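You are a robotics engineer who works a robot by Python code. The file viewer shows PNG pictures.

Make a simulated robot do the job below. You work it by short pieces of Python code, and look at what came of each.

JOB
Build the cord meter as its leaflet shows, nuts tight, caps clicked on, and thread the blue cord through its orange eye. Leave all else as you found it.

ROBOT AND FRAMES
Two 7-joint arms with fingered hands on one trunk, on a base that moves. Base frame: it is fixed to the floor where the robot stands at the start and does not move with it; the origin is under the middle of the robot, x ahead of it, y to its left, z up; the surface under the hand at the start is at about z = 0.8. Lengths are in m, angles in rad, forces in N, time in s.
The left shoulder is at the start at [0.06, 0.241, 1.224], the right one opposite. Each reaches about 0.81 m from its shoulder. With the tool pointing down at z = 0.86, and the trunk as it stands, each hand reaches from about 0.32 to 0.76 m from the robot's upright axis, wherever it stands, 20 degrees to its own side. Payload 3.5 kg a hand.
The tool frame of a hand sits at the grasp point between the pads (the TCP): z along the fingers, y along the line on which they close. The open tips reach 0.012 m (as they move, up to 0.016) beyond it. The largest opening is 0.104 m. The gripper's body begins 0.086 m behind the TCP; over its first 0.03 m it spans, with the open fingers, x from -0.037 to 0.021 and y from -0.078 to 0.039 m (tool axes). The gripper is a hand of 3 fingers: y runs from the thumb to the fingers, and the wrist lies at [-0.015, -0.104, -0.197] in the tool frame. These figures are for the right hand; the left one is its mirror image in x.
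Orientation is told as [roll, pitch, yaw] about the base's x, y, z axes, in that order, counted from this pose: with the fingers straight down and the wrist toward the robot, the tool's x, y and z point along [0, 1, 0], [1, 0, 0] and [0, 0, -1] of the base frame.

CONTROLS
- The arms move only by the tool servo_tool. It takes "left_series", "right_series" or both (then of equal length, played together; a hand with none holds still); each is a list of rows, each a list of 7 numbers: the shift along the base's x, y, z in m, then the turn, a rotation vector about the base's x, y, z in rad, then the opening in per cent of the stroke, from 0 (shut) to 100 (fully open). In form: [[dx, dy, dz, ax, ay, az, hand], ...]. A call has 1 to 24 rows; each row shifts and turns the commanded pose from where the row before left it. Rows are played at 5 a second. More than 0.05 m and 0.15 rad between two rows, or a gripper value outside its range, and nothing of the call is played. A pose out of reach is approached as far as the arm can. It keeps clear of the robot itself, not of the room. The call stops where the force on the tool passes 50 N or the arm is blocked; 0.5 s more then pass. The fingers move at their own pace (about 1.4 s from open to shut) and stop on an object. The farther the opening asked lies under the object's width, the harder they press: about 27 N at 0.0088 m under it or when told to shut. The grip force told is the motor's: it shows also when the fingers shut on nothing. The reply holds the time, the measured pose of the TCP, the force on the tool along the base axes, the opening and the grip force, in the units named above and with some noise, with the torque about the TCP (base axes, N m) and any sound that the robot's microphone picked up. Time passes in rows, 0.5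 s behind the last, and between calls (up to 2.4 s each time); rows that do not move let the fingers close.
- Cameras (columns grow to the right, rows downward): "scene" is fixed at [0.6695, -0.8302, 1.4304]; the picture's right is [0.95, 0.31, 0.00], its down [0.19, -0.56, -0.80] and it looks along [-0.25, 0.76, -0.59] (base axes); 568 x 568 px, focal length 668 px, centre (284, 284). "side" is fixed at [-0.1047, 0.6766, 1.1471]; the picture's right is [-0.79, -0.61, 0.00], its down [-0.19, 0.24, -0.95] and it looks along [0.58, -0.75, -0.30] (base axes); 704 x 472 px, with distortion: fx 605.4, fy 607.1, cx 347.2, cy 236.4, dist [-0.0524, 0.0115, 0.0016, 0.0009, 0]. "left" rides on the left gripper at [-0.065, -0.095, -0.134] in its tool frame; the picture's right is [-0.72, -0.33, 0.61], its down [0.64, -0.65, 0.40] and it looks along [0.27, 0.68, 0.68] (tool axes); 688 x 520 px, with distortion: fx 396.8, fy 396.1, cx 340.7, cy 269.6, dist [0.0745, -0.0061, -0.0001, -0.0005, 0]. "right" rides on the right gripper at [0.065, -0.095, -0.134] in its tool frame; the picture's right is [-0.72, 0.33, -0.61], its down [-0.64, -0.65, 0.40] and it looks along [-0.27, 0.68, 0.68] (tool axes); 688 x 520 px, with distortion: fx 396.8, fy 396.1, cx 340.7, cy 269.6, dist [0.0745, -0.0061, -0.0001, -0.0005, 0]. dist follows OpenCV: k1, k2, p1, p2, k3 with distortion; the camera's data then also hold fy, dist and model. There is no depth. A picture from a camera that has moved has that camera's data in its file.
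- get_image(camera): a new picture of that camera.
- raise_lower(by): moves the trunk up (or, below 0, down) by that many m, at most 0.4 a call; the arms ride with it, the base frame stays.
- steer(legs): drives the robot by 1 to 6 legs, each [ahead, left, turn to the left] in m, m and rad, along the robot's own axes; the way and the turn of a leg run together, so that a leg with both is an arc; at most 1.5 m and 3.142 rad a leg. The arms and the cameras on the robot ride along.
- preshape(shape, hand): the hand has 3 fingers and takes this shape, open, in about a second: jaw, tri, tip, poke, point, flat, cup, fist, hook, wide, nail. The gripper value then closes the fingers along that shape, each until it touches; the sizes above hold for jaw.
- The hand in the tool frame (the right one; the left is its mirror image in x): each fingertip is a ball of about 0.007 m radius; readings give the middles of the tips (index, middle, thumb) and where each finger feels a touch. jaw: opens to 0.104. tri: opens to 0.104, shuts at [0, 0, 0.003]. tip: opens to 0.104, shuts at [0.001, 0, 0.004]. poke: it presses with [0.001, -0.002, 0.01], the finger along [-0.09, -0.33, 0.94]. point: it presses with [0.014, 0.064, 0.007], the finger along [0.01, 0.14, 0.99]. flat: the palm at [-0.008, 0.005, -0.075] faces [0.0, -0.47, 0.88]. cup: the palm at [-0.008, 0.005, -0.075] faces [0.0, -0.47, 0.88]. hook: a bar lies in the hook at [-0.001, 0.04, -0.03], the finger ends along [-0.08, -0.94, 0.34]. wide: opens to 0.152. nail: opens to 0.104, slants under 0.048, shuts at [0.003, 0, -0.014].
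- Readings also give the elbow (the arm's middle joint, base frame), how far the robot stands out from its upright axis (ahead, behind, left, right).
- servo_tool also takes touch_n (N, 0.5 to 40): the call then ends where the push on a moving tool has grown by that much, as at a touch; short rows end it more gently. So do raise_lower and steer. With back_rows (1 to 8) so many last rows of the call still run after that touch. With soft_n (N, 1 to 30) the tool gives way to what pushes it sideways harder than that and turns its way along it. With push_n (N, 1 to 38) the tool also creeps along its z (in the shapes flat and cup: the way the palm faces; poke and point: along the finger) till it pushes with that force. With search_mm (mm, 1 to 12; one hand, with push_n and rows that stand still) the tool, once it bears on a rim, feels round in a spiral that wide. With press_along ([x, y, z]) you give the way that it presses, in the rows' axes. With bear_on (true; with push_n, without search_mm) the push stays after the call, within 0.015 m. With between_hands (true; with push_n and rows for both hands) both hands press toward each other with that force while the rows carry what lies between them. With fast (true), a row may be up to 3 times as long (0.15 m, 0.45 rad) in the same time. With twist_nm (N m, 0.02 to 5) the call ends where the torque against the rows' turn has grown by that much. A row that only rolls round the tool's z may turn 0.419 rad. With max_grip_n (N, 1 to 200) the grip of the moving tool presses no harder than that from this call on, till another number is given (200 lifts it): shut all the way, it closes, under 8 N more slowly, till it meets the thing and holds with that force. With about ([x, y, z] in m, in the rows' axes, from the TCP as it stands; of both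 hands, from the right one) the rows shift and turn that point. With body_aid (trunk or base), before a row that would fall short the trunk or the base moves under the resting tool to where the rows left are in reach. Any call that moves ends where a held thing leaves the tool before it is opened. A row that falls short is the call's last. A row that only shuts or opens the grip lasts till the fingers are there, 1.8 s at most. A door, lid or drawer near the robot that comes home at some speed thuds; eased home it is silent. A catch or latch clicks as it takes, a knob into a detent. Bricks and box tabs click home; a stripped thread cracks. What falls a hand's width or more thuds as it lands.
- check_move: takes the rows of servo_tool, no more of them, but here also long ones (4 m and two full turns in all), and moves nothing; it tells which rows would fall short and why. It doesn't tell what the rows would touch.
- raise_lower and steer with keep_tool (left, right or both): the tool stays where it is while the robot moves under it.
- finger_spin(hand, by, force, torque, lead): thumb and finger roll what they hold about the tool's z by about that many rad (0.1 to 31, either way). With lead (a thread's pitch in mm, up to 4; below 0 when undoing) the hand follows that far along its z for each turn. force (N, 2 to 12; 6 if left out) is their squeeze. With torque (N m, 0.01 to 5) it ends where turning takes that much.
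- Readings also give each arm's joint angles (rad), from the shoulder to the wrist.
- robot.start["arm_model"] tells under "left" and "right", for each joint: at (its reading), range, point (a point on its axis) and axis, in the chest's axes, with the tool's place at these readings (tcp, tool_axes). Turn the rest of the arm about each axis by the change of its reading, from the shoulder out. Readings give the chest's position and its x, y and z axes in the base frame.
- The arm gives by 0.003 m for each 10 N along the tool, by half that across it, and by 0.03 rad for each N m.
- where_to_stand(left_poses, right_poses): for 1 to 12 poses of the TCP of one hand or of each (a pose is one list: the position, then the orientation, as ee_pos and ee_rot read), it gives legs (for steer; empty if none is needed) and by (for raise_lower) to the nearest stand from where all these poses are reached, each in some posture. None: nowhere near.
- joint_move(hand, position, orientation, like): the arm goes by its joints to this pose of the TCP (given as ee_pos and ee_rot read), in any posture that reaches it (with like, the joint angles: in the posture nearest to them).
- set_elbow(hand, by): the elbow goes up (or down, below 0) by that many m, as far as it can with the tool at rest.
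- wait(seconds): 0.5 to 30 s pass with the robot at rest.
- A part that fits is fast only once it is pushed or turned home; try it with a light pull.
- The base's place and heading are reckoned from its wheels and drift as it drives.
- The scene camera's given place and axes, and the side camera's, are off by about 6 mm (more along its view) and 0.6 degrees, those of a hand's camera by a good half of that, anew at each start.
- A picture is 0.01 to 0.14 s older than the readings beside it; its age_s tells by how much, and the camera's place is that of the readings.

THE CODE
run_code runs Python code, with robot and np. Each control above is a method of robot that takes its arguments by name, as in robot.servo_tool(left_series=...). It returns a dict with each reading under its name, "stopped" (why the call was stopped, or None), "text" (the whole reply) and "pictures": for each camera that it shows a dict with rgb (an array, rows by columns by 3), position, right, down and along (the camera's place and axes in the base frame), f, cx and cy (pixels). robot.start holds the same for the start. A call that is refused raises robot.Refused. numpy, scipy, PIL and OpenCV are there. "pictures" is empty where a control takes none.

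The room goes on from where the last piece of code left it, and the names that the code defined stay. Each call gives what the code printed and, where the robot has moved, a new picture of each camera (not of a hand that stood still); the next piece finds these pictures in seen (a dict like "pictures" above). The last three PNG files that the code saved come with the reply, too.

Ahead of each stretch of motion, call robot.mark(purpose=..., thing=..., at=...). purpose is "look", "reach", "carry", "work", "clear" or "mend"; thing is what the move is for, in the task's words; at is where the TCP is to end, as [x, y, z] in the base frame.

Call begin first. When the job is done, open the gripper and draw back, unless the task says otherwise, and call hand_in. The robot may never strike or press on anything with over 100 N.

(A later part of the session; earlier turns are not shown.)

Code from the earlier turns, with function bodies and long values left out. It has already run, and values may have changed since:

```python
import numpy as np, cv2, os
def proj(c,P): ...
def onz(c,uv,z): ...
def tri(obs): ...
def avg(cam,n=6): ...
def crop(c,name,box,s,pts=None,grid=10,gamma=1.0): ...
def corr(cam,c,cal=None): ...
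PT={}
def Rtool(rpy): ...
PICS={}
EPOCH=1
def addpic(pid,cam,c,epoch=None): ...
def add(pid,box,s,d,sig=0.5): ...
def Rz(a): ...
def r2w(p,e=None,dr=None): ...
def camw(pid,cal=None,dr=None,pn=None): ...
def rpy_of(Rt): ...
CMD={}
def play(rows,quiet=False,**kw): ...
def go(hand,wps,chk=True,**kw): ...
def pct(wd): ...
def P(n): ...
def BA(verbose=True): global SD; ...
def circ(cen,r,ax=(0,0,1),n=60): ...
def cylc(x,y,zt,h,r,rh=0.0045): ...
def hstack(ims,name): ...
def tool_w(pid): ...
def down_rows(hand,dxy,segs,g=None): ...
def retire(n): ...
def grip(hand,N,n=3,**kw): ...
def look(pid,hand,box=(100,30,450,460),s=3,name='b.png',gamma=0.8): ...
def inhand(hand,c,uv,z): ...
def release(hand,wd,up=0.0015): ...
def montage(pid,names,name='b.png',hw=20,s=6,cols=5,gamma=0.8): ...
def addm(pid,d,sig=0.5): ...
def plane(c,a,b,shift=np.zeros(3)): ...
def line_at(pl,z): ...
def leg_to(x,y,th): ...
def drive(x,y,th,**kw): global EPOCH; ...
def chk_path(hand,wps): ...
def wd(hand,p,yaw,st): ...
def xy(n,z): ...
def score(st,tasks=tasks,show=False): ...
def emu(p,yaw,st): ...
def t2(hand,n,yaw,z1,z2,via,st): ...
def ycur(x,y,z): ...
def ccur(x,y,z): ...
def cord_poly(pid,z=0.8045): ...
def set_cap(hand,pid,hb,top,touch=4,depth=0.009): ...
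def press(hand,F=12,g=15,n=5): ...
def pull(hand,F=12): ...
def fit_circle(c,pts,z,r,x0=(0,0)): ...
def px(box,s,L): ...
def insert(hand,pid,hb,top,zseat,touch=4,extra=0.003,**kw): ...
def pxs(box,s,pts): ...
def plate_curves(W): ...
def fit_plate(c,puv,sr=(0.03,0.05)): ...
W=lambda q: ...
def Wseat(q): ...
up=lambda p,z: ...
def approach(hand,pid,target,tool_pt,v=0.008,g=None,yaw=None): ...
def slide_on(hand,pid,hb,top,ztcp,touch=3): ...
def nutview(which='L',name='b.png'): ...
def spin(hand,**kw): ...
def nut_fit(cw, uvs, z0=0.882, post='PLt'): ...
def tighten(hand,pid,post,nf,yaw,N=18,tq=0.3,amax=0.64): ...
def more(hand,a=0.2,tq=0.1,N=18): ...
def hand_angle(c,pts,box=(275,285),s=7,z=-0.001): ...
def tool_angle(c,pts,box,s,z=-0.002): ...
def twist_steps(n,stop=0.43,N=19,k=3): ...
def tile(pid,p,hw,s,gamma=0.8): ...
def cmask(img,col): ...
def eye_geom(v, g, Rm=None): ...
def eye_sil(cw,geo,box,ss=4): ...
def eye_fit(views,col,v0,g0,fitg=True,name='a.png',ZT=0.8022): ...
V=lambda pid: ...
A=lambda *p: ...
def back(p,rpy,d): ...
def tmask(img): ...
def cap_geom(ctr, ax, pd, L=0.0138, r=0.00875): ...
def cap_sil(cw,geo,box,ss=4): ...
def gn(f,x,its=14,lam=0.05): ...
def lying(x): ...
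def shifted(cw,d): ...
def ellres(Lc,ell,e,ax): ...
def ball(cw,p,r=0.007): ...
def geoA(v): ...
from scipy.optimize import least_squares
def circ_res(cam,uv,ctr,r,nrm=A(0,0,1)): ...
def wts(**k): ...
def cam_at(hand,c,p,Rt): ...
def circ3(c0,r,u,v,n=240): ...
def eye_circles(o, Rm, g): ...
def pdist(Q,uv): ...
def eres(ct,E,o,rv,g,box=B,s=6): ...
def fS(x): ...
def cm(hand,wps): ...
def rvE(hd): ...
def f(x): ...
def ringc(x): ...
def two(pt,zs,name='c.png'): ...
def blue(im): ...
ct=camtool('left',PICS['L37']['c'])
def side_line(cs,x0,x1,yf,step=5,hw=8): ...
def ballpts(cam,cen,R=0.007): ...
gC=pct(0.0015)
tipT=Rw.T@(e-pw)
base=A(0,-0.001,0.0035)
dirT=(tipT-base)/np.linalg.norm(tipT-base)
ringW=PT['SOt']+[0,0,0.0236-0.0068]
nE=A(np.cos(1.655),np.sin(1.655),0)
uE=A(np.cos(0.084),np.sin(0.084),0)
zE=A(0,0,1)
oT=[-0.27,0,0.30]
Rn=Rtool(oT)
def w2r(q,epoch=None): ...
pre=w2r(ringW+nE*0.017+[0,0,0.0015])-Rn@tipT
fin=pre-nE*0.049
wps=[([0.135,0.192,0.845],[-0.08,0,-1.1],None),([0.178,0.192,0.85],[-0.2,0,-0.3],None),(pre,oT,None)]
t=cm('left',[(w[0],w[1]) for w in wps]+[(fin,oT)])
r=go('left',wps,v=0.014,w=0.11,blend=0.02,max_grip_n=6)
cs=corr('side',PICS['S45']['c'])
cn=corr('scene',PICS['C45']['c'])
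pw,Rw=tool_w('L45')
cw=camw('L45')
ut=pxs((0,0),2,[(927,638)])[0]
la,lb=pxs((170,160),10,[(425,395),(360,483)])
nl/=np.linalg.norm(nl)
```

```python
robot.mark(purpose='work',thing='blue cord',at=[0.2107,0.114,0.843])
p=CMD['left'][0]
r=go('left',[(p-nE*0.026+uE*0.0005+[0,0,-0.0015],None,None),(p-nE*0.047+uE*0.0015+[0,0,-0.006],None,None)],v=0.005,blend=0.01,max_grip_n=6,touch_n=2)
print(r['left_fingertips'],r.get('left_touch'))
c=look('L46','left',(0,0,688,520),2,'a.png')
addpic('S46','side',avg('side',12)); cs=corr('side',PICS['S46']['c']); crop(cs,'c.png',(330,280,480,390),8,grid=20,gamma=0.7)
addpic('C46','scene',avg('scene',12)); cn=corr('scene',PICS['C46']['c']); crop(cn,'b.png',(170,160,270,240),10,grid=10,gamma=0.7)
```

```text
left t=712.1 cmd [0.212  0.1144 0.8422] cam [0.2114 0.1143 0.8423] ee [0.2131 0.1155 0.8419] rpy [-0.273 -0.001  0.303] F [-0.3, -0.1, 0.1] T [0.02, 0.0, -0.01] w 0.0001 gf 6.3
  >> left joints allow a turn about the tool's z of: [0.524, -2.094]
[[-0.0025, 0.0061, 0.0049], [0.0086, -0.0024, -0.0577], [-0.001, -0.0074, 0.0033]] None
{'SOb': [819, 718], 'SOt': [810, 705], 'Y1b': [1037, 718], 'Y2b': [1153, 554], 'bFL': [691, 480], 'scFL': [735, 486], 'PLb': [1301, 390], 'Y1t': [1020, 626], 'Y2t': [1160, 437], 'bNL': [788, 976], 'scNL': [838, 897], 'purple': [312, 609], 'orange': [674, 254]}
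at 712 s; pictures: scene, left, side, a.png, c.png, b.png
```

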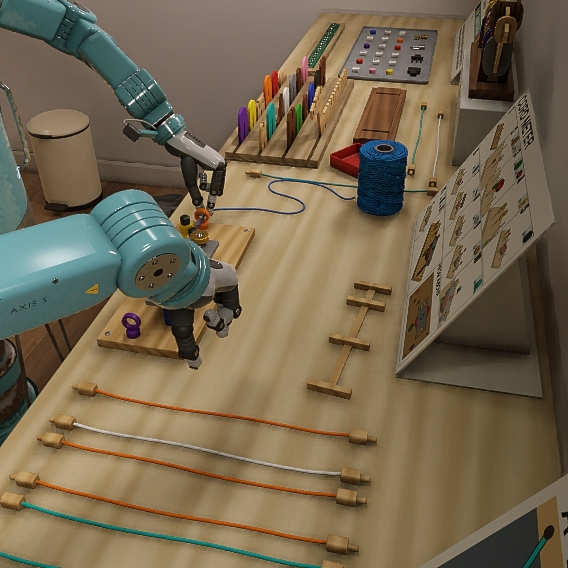

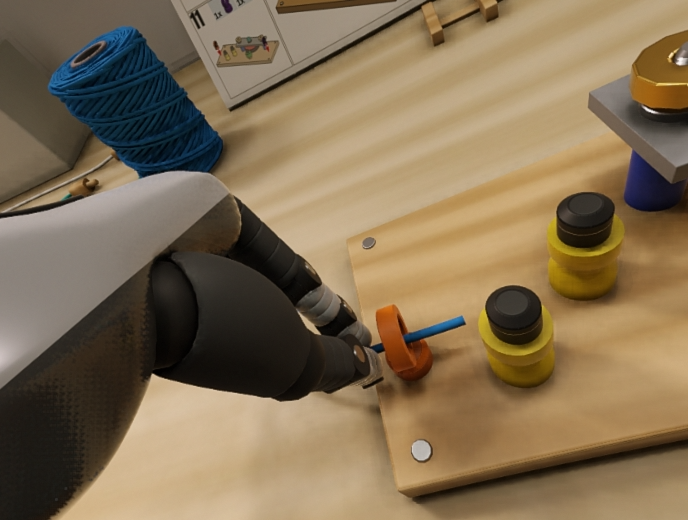

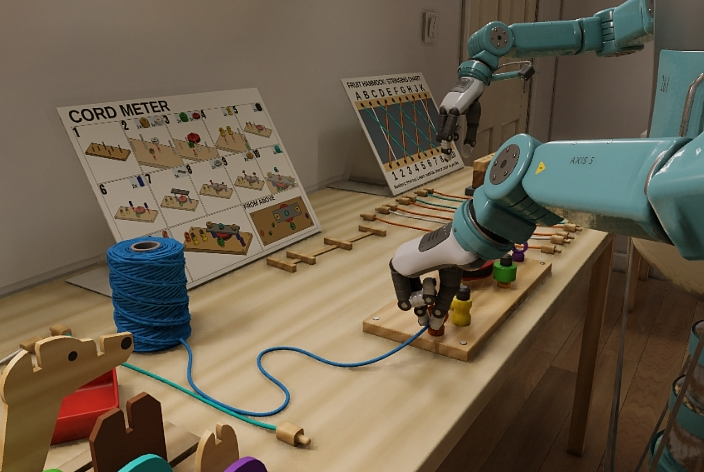

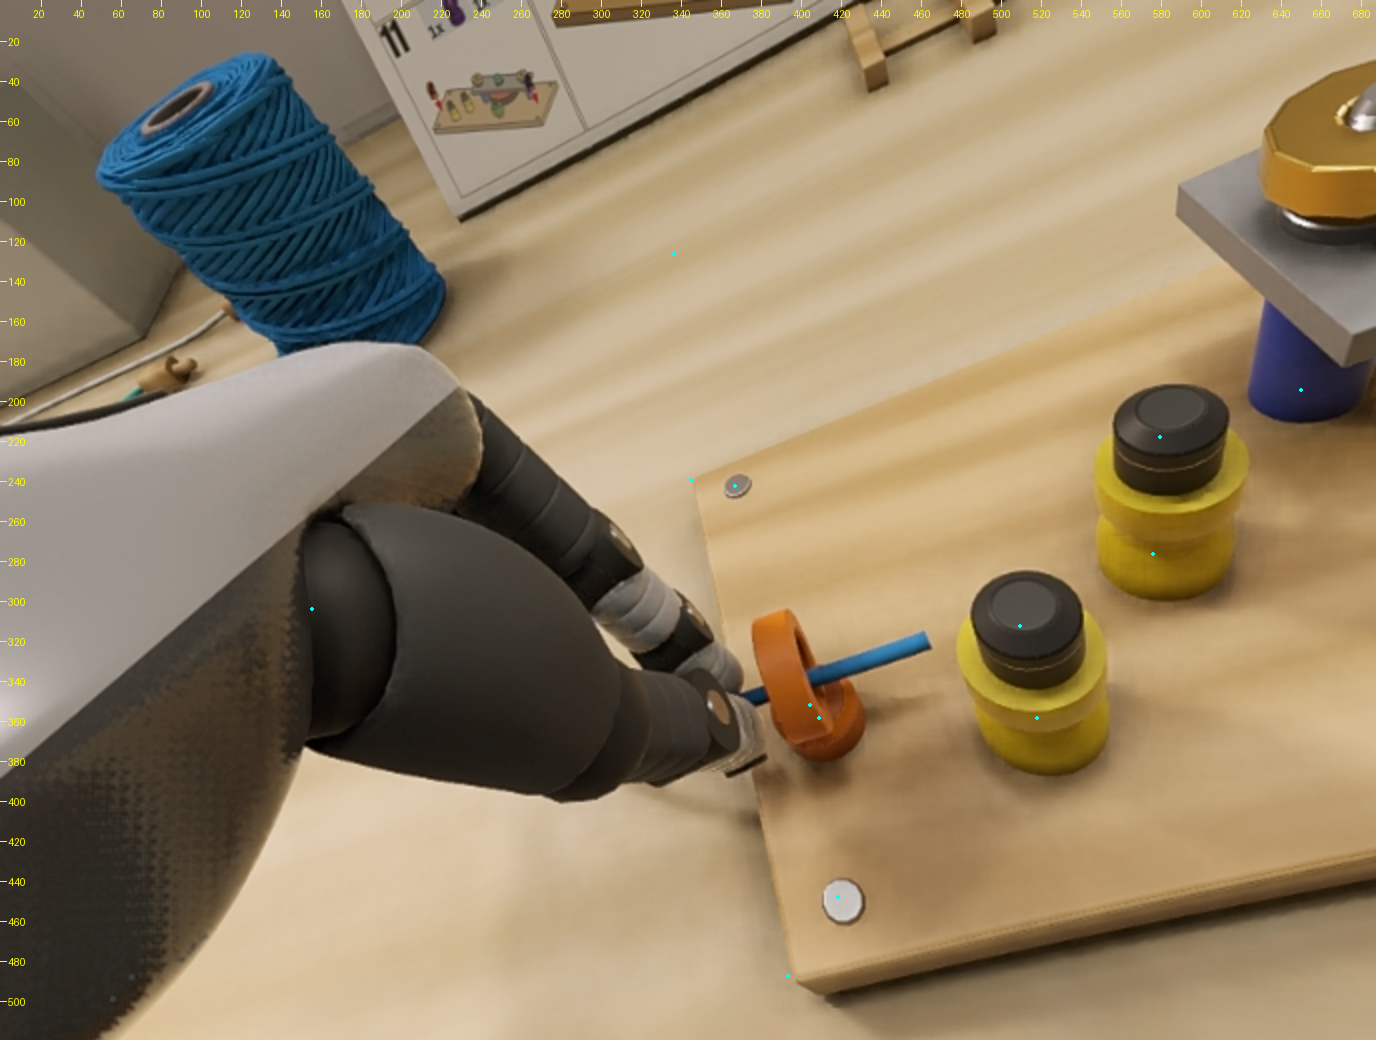

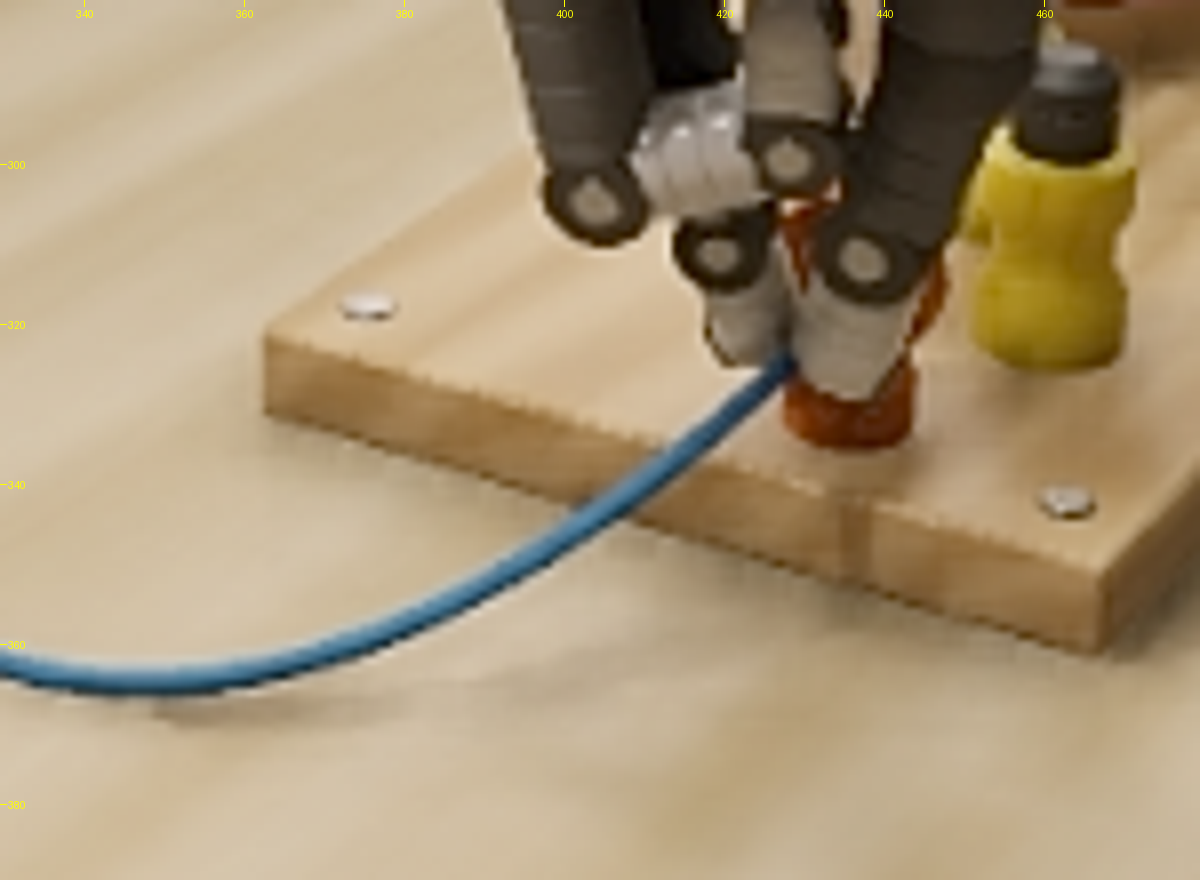

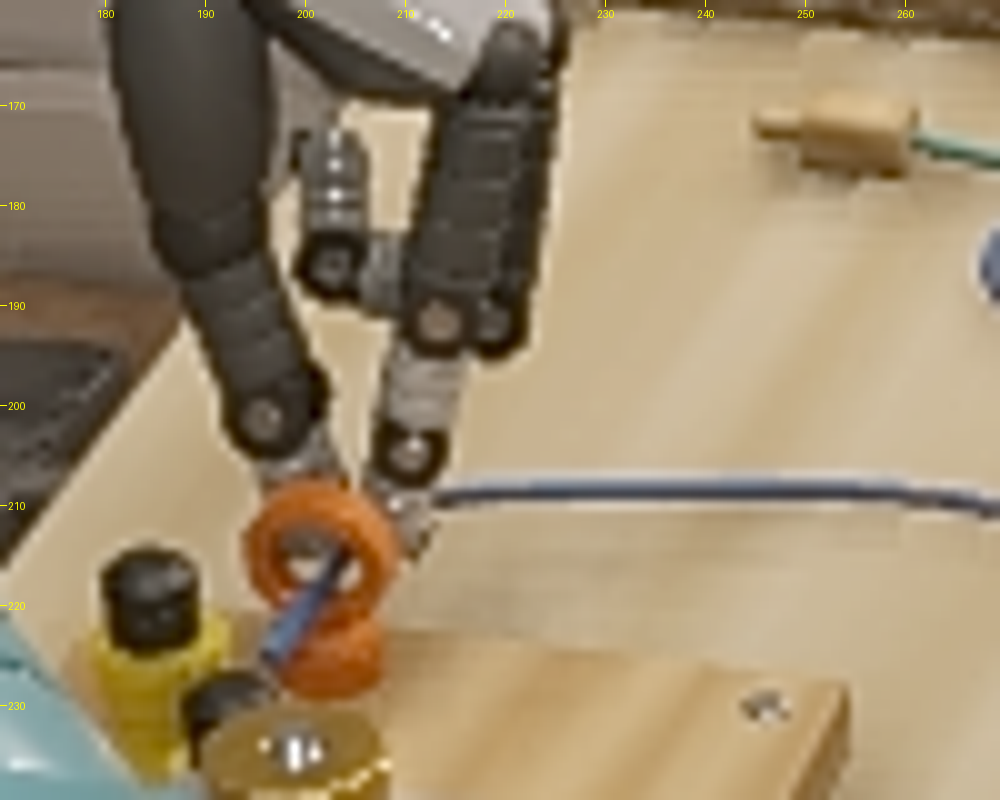

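```python
robot.mark(purpose='reach',thing='blue cord',at=[0.225,0.145,0.83])
r=play({'left':[[0,0,-0.002,0,0,0,gC],[0,0,0,0,0,0,pct(0.008)],[0,0,0,0,0,0,pct(0.016)],[0,0,0,0,0,0,pct(0.024)]]})
print(r['left_fingertips'],r.get('left_touch'))
c=look('L47','left',(240,200,600,480),3,'a.png')
addpic('S47','side',avg('side',12)); cs=corr('side',PICS['S47']['c']); crop(cs,'c.png',(330,280,480,390),8,grid=20,gamma=0.7)
addpic('C47','scene',avg('scene',12)); cn=corr('scene',PICS['C47']['c']); crop(cn,'b.png',(170,160,270,240),10,grid=10,gamma=0.7)
```

```text
left t=714.0 cmd [0.212  0.1144 0.8402] cam [0.2122 0.1162 0.8396] ee [0.2127 0.1159 0.8401] rpy [-0.274 -0.001  0.303] F [0.0, -1.0, -0.6] T [-0.02, -0.01, 0.01] w 0.0209 gf 0.1
  >> left joints allow a turn about the tool's z of: [0.524, -2.094]
[[0.0002, 0.0193, 0.0038], [0.009, -0.0027, -0.0475], [-0.0003, -0.0211, 0.0032]] None
{'SOb': [516, 472], 'SOt': [503, 451], 'Y1b': [851, 471], 'Y2b': [1027, 222], 'bFL': [320, 112], 'scFL': [387, 120], 'Y1t': [828, 329], 'Y2t': [1042, 41], 'scNL': [547, 745]}
at 714 s; pictures: scene, left, side, a.png, c.png, b.png
```

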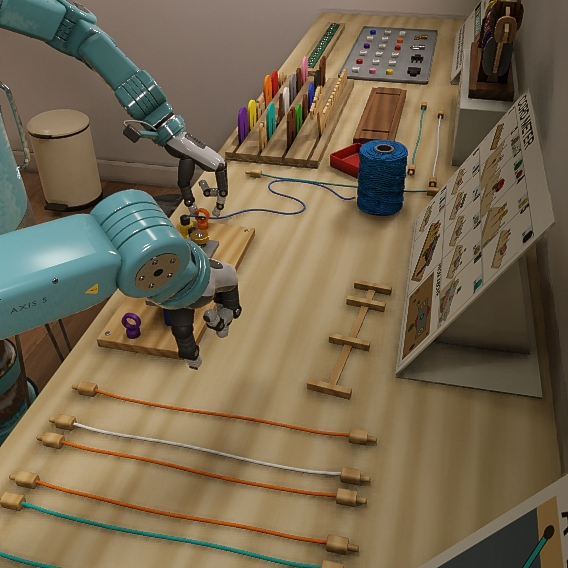

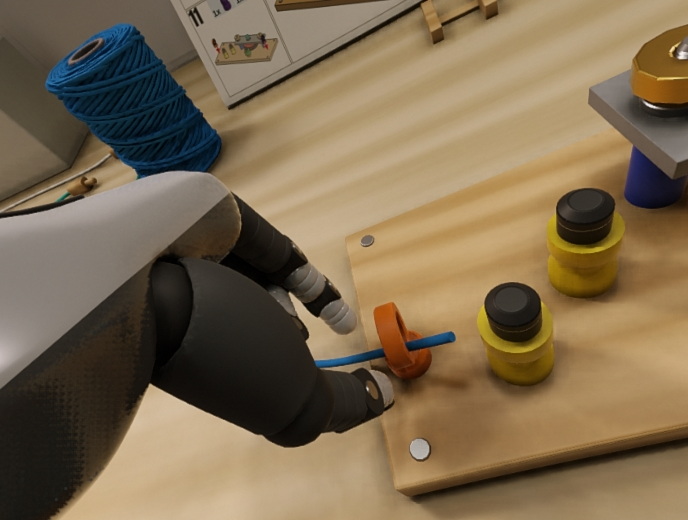

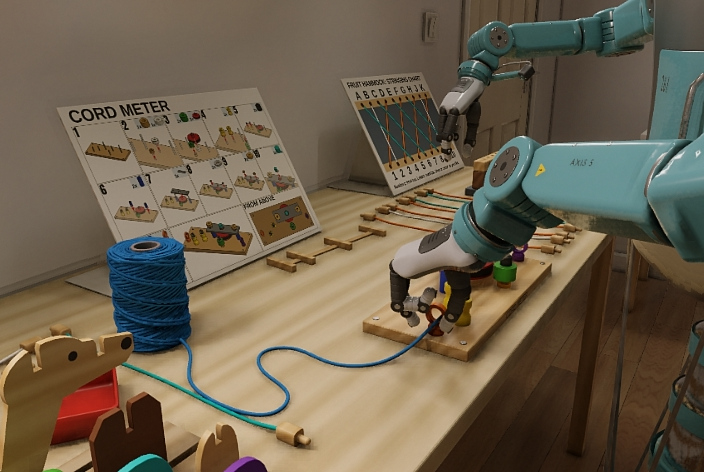

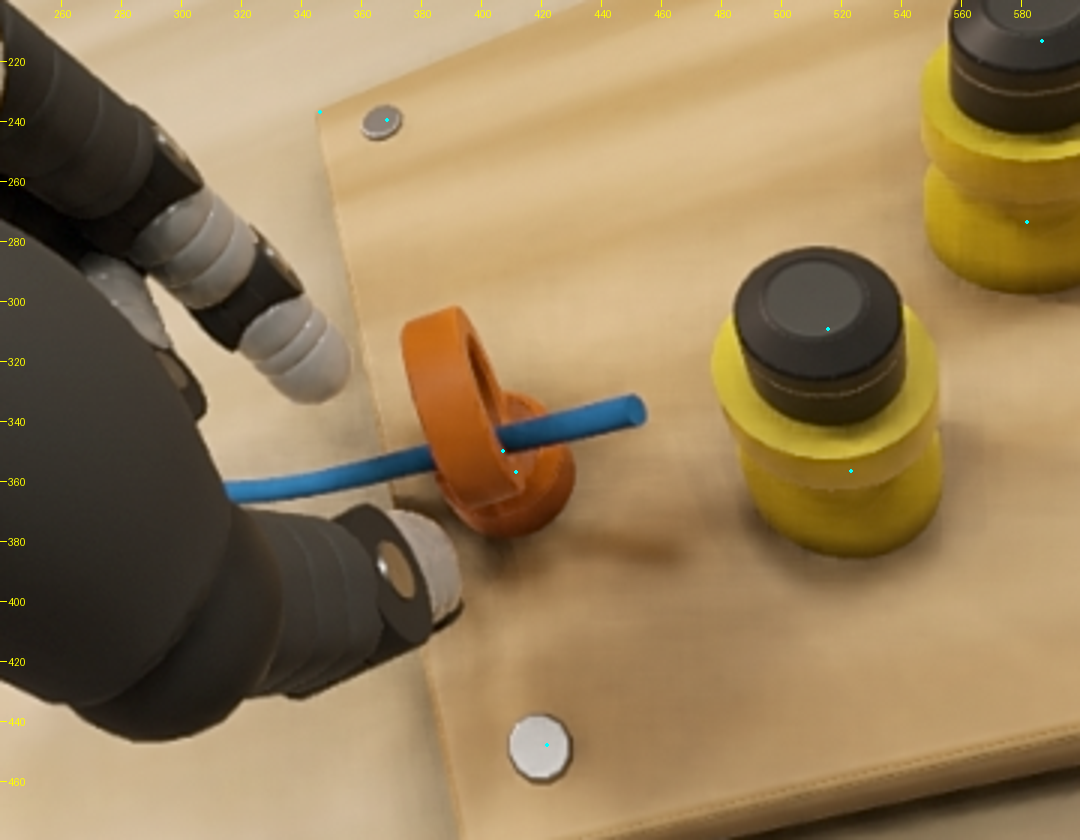

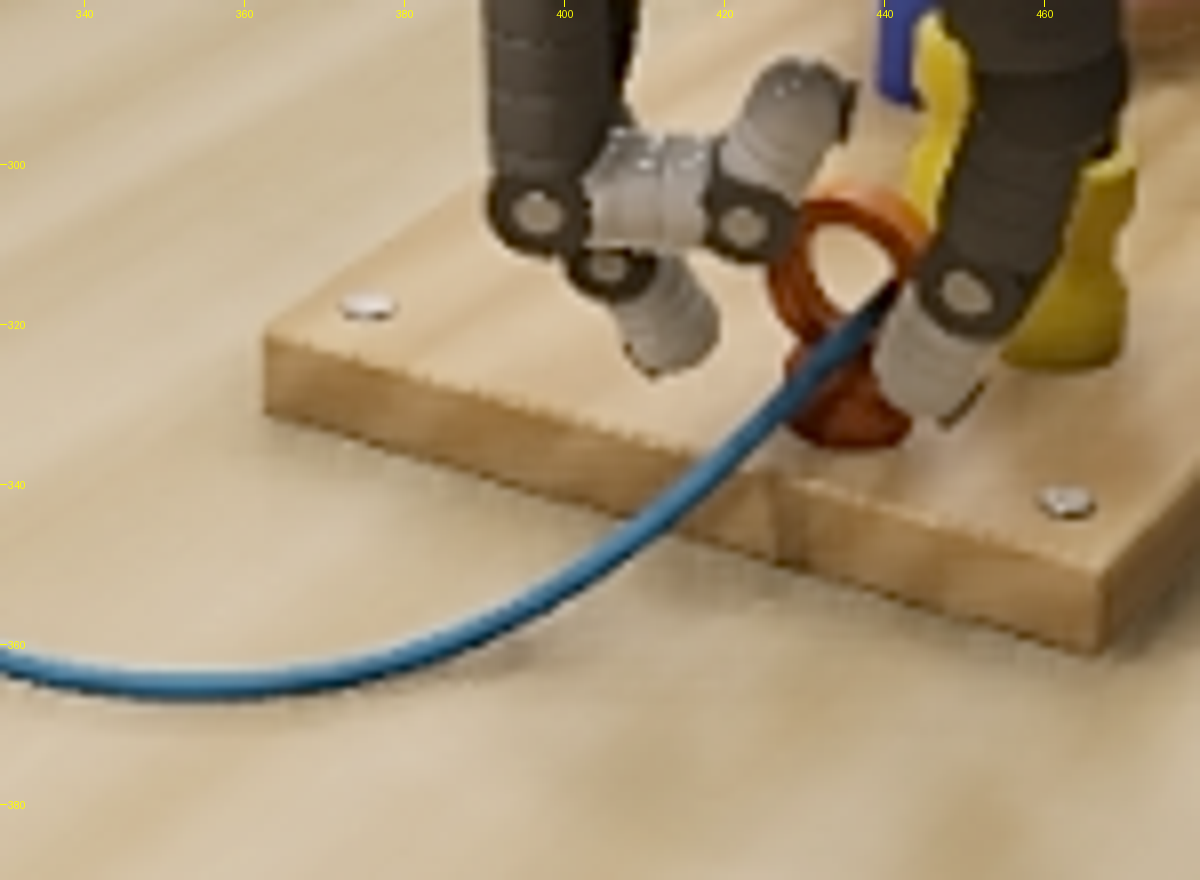

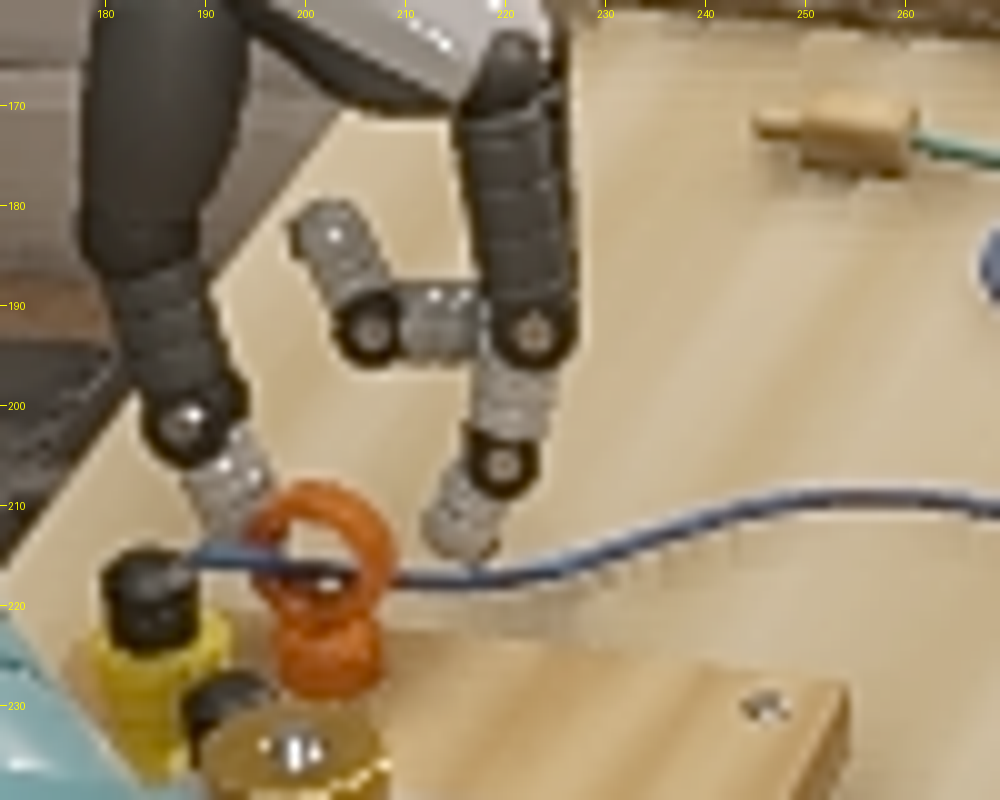

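```python
add('L47',(240,200),3,dict(scFL=(381,122),scNL=(540,747)),sig=0.5); BA(False); pw,Rw=tool_w('L47'); cw=camw('L47'); print(pw)
uL=pxs((240,200),3,[(634,410),(570,424),(510,438),(430,458),(350,474),(290,486),(232,492)])
uS=pxs((330,280),8,[(890,290),(840,340),(780,408),(720,463),(650,520),(580,572),(500,622),(420,655),(340,676),(260,686),(180,687),(100,680)])
uC=pxs((170,160),10,[(195,557),(250,559),(330,573),(400,579),(450,582),(500,580),(550,570),(600,555),(650,537),(700,520),(750,507),(800,500),(860,497),(920,500)])
def pl_dist(Q,p_):
    a=Q[:-1]; d=np.diff(Q,axis=0); t=np.clip(((p_-a)*d).sum(1)/(d*d).sum(1),0,1); e=p_-(a+t[:,None]*d); i=np.argmin((e*e).sum(1)); n=np.array([d[i,1],-d[i,0]]); return e[i]@n/np.linalg.norm(n)
from scipy.interpolate import CubicSpline
kn=np.array([-0.03,0,0.025,0.05,0.075,0.1,0.125])
def curve(x):
    s=np.linspace(-0.035,0.135,120); return ringW+s[:,None]*nE+CubicSpline(kn,x[:7])(s)[:,None]*uE+CubicSpline(kn,x[7:])(s)[:,None]*zE
def f(x):
    C=curve(x); out=[]
    for cam,U,sg in((cw,uL,0.8),(cs,uS,0.4),(cn,uC,0.4)):
        Q=proj(cam,C); out+=[pl_dist(Q,u)/sg for u in U]
    out+=list(np.diff(x[:7],3)/0.01)+list(np.diff(x[7:],3)/0.004)+[(x[-1]+0.0372)/0.0007]
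    return np.array(out)
x0=np.r_[-0.008,0,0.008,0.018,0.03,0.05,0.085,0.003,-0.006,-0.016,-0.026,-0.034,-0.037,-0.037]
s=least_squares(f,x0,x_scale=0.001); print(np.round(s.x.reshape(2,7)*1e3,1),np.std(s.fun),np.round(np.sqrt(np.diag(np.linalg.inv(s.jac.T@s.jac))).reshape(2,7)*1e3,1))
CV=curve(s.x); tipw=tri([(cw,uL[0]),(cn,pxs((170,160),10,[(188,557)])[0])])[0]; print('tip',(tipw-ringW)@np.c_[nE,uE,zE])
for n in('Y1t','Y2t','Gc','Wt','PLb'): print(n,((PT[n]-ringW)@np.c_[nE,uE,zE]).round(4))
print('board edge',((PT['bNL']-ringW)@np.c_[nE,uE,zE]).round(4),((PT['bFL']-ringW)@np.c_[nE,uE,zE]).round(4))
```

```text
[0.2119 0.1132 0.8394]
[[-18.3  -5.7   5.1  16.3  28.7  56.  123. ]
 [ 15.4  -2.3 -18.4 -30.9 -37.  -38.8 -37.5]] 0.76598973831175 [[1.1 0.4 0.4 0.4 0.6 0.8 7.2]
 [1.5 0.6 0.5 0.4 0.3 0.3 0.7]]
tip [-0.0221 -0.0154  0.0114]
Y1t [-0.0439 -0.0143  0.0147]
Y2t [-0.0801  0.0135  0.0149]
Gc [-0.187  -0.0196  0.0223]
Wt [-0.1876  0.0414  0.0197]
PLb [-0.1243  0.0416 -0.024 ]
board edge [ 0.0204 -0.0487 -0.0269] [ 0.0189  0.0905 -0.0254]
at 714 s; pictures: none, as the robot has not moved
```

```python
sv=np.linspace(-0.035,0.135,120); i=np.argmin(abs(sv-0.0415)); gpt=CV[i]; tg_=CV[i-3]-CV[i+3]; tg_/=np.linalg.norm(tg_)
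hd=np.arctan2(tg_[1],tg_[0]); sl=np.arcsin(tg_[2]); print(gpt,np.degrees([hd,sl]))
oG=[-0.45,0,float(hd+np.pi/2)]; Rg=Rtool(oG)
off=CMD['left'][0]-pw   # commanded minus true, here
tcp=gpt-Rg@A(0,-0.0008,0.0036)+off; print(tcp,off,oG)
wps=[(tcp-Rg[:,2]*0.018,oG,pct(0.016)),(tcp,None,None)]
t=cm('left',[(wps[0][0],oG),(tcp,oG),(w2r(ringW+nE*0.053),[-0.1,0,0.15]),(w2r(ringW+nE*0.017),[0,0,0.15])]); print(t); assert t.startswith('every')
r=go('left',wps,v=0.008,w=0.12,blend=0.008,touch_n=2.5)
print(r['left_fingertips'],r.get('left_touch'))
c=look('L48','left',(240,200,600,480),3,'a.png')
addpic('S48','side',avg('side',12)); cs=corr('side',PICS['S48']['c']); crop(cs,'c.png',(365,295,465,380),11,grid=20,gamma=0.7)
addpic('C48','scene',avg('scene',12)); cn=corr('scene',PICS['C48']['c']); crop(cn,'b.png',(185,185,255,240),15,grid=10,gamma=0.7)
```

```text
[0.2225 0.1374 0.8139] [-109.4549   22.76  ]
[0.2239 0.1398 0.818 ] [0.0001 0.0012 0.0008] [-0.45, 0, -0.3395528715161287]
every row is in reach
left t=716.6 cmd [0.2239 0.1398 0.818 ] cam [0.2233 0.1396 0.8164] ee [0.2246 0.1414 0.8186] rpy [-0.45  -0.    -0.337] F [-0.1, 0.1, 0.6] T [-0.01, 0.01, 0.0] w 0.0156 gf 0.3
  >> left joints allow a turn about the tool's z of: [1.222, -0.175]
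[[0.0003, 0.015, 0.0043], [0.009, -0.0027, -0.0475], [0.0, -0.0151, 0.0028]] None
{'SOb': [601, 298], 'SOt': [598, 267], 'Y1b': [861, 154], 'bFL': [145, 138], 'scFL': [230, 112], 'bNL': [841, 623], 'scNL': [824, 474]}
at 717 s; pictures: scene, left, side, a.png, c.png, b.png
```

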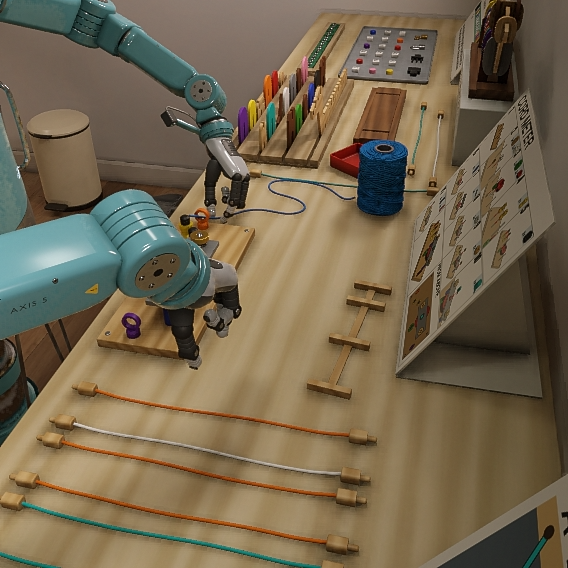

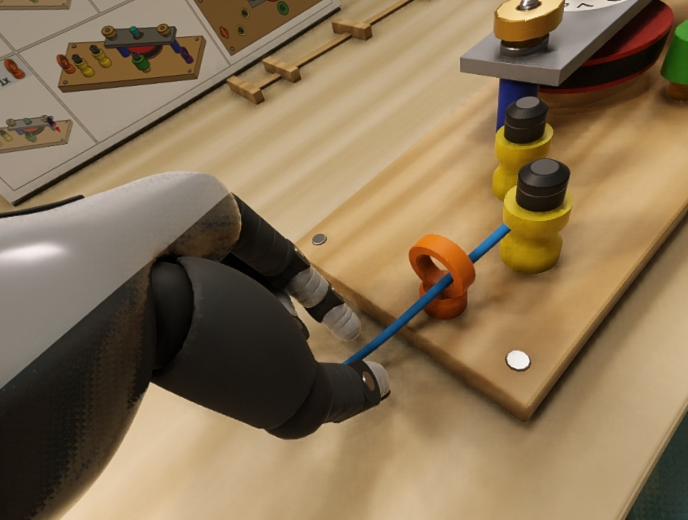

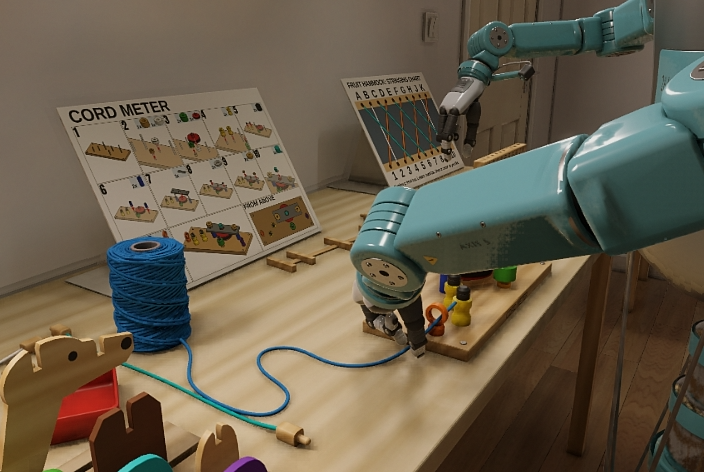

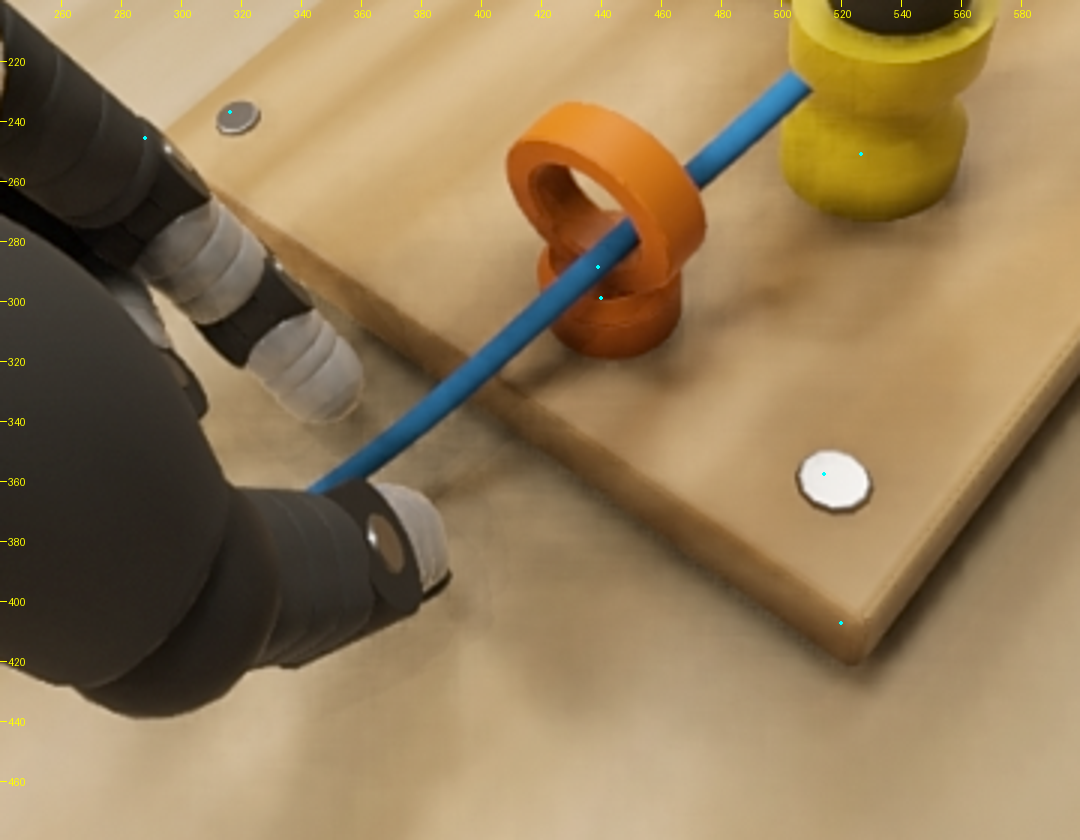

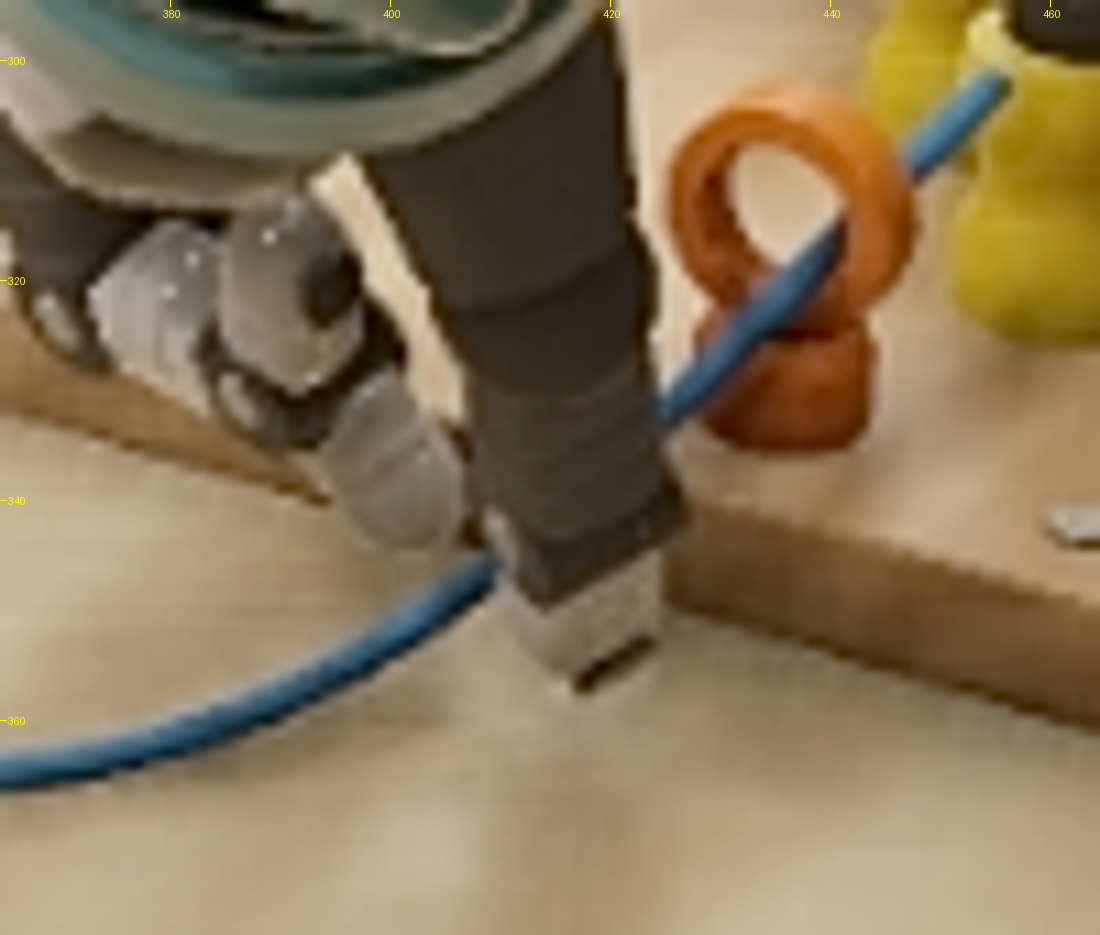

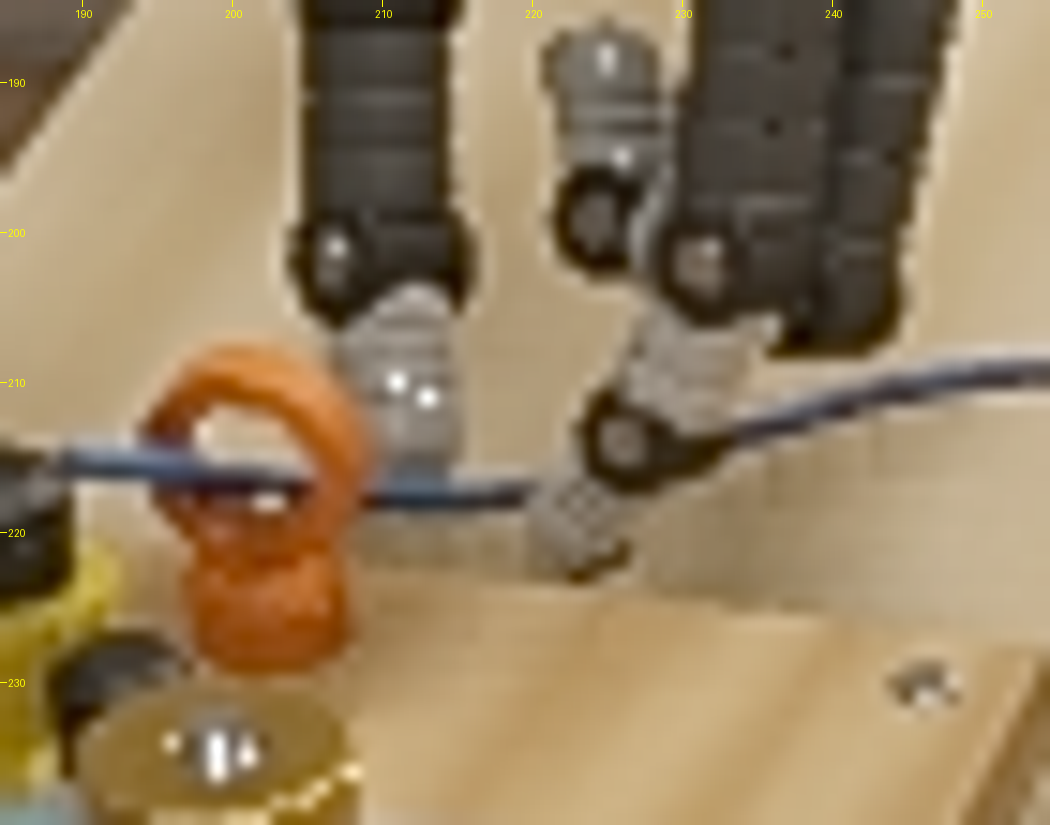

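```python
add('L48',(240,200),3,dict(scFL=(238,117),scNL=(834,480)),sig=0.5); BA(False); pw,Rw=tool_w('L48'); cw=camw('L48'); print(pw)
uL2=pxs((240,200),3,[(800,80),(700,172),(620,243),(540,314),(460,384),(390,442),(330,485)])
f0=f
def f2(x):
    Q=proj(cw,curve(x)); return np.r_[[pl_dist(Q,u)/0.8 for u in uL2]]
cw47=camw('L47'); cs47=corr('side',PICS['S47']['c']); cn47=corr('scene',PICS['C47']['c'])
def fa(x):
    C=curve(x); out=[]
    for cam,U,sg in((cw47,uL,0.8),(cs47,uS,0.4),(cn47,uC,0.4),(cw,uL2,0.8)):
        Q=proj(cam,C); out+=[pl_dist(Q,u)/sg for u in U]
    out+=list(np.diff(x[:7],3)/0.01)+list(np.diff(x[7:],3)/0.004)+[(x[-1]+0.0372)/0.0007]
    return np.array(out)
s=least_squares(fa,s.x,x_scale=0.001); CV=curve(s.x); q=(CV-pw)@Rw; print(np.std(s.fun),'cord in tool at x=0',np.interp(0,q[:,0],q[:,1]),np.interp(0,q[:,0],q[:,2]))
for z in(0.003,0.005): q=onz(ct,uL2,z); print(z,np.interp(0,q[:,0],q[:,1]))
```

```text
[0.2239 0.1382 0.8175]
0.729117332216897 cord in tool at x=0 -0.0010490365171540118 0.003721354851361882
0.003 -0.0015203801167779142
0.005 -0.00025612945411588066
at 717 s; pictures: none, as the robot has not moved
```

```python
d=Rg[:,2]*0.001
r=play({'left':[[float(d[0]),float(d[1]),float(d[2]),0,0,0,pct(0.016)],[0,0,0,0,0,0,gC],[0,0,0,0,0,0,gC],[0,0,0,0,0,0,gC]]},max_grip_n=6)
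print(r['left_fingertips'],r.get('left_touch'))
c=look('L49','left',(240,200,600,480),3,'a.png')
addpic('S49','side',avg('side',12)); cs=corr('side',PICS['S49']['c']); crop(cs,'c.png',(365,295,465,380),11,grid=20,gamma=0.7)
```

```text
left t=718.3 cmd [0.2238 0.1394 0.8171] cam [0.2245 0.1394 0.8165] ee [0.2244 0.14   0.8184] rpy [-0.45   0.001 -0.339] F [1.1, 0.9, 0.8] T [-0.01, 0.02, 0.01] w 0.0000 gf 6.2
  >> left joints allow a turn about the tool's z of: [1.222, -0.175]
[[-0.0004, 0.005, 0.0041], [0.0082, -0.0031, -0.0498], [0.0003, -0.0088, 0.0034]] None
{'SOb': [606, 303], 'SOt': [603, 272], 'Y1b': [867, 158], 'bFL': [147, 142], 'scFL': [232, 116], 'bNL': [850, 631], 'scNL': [832, 481]}
at 719 s; pictures: scene, left, side, a.png, c.png
```

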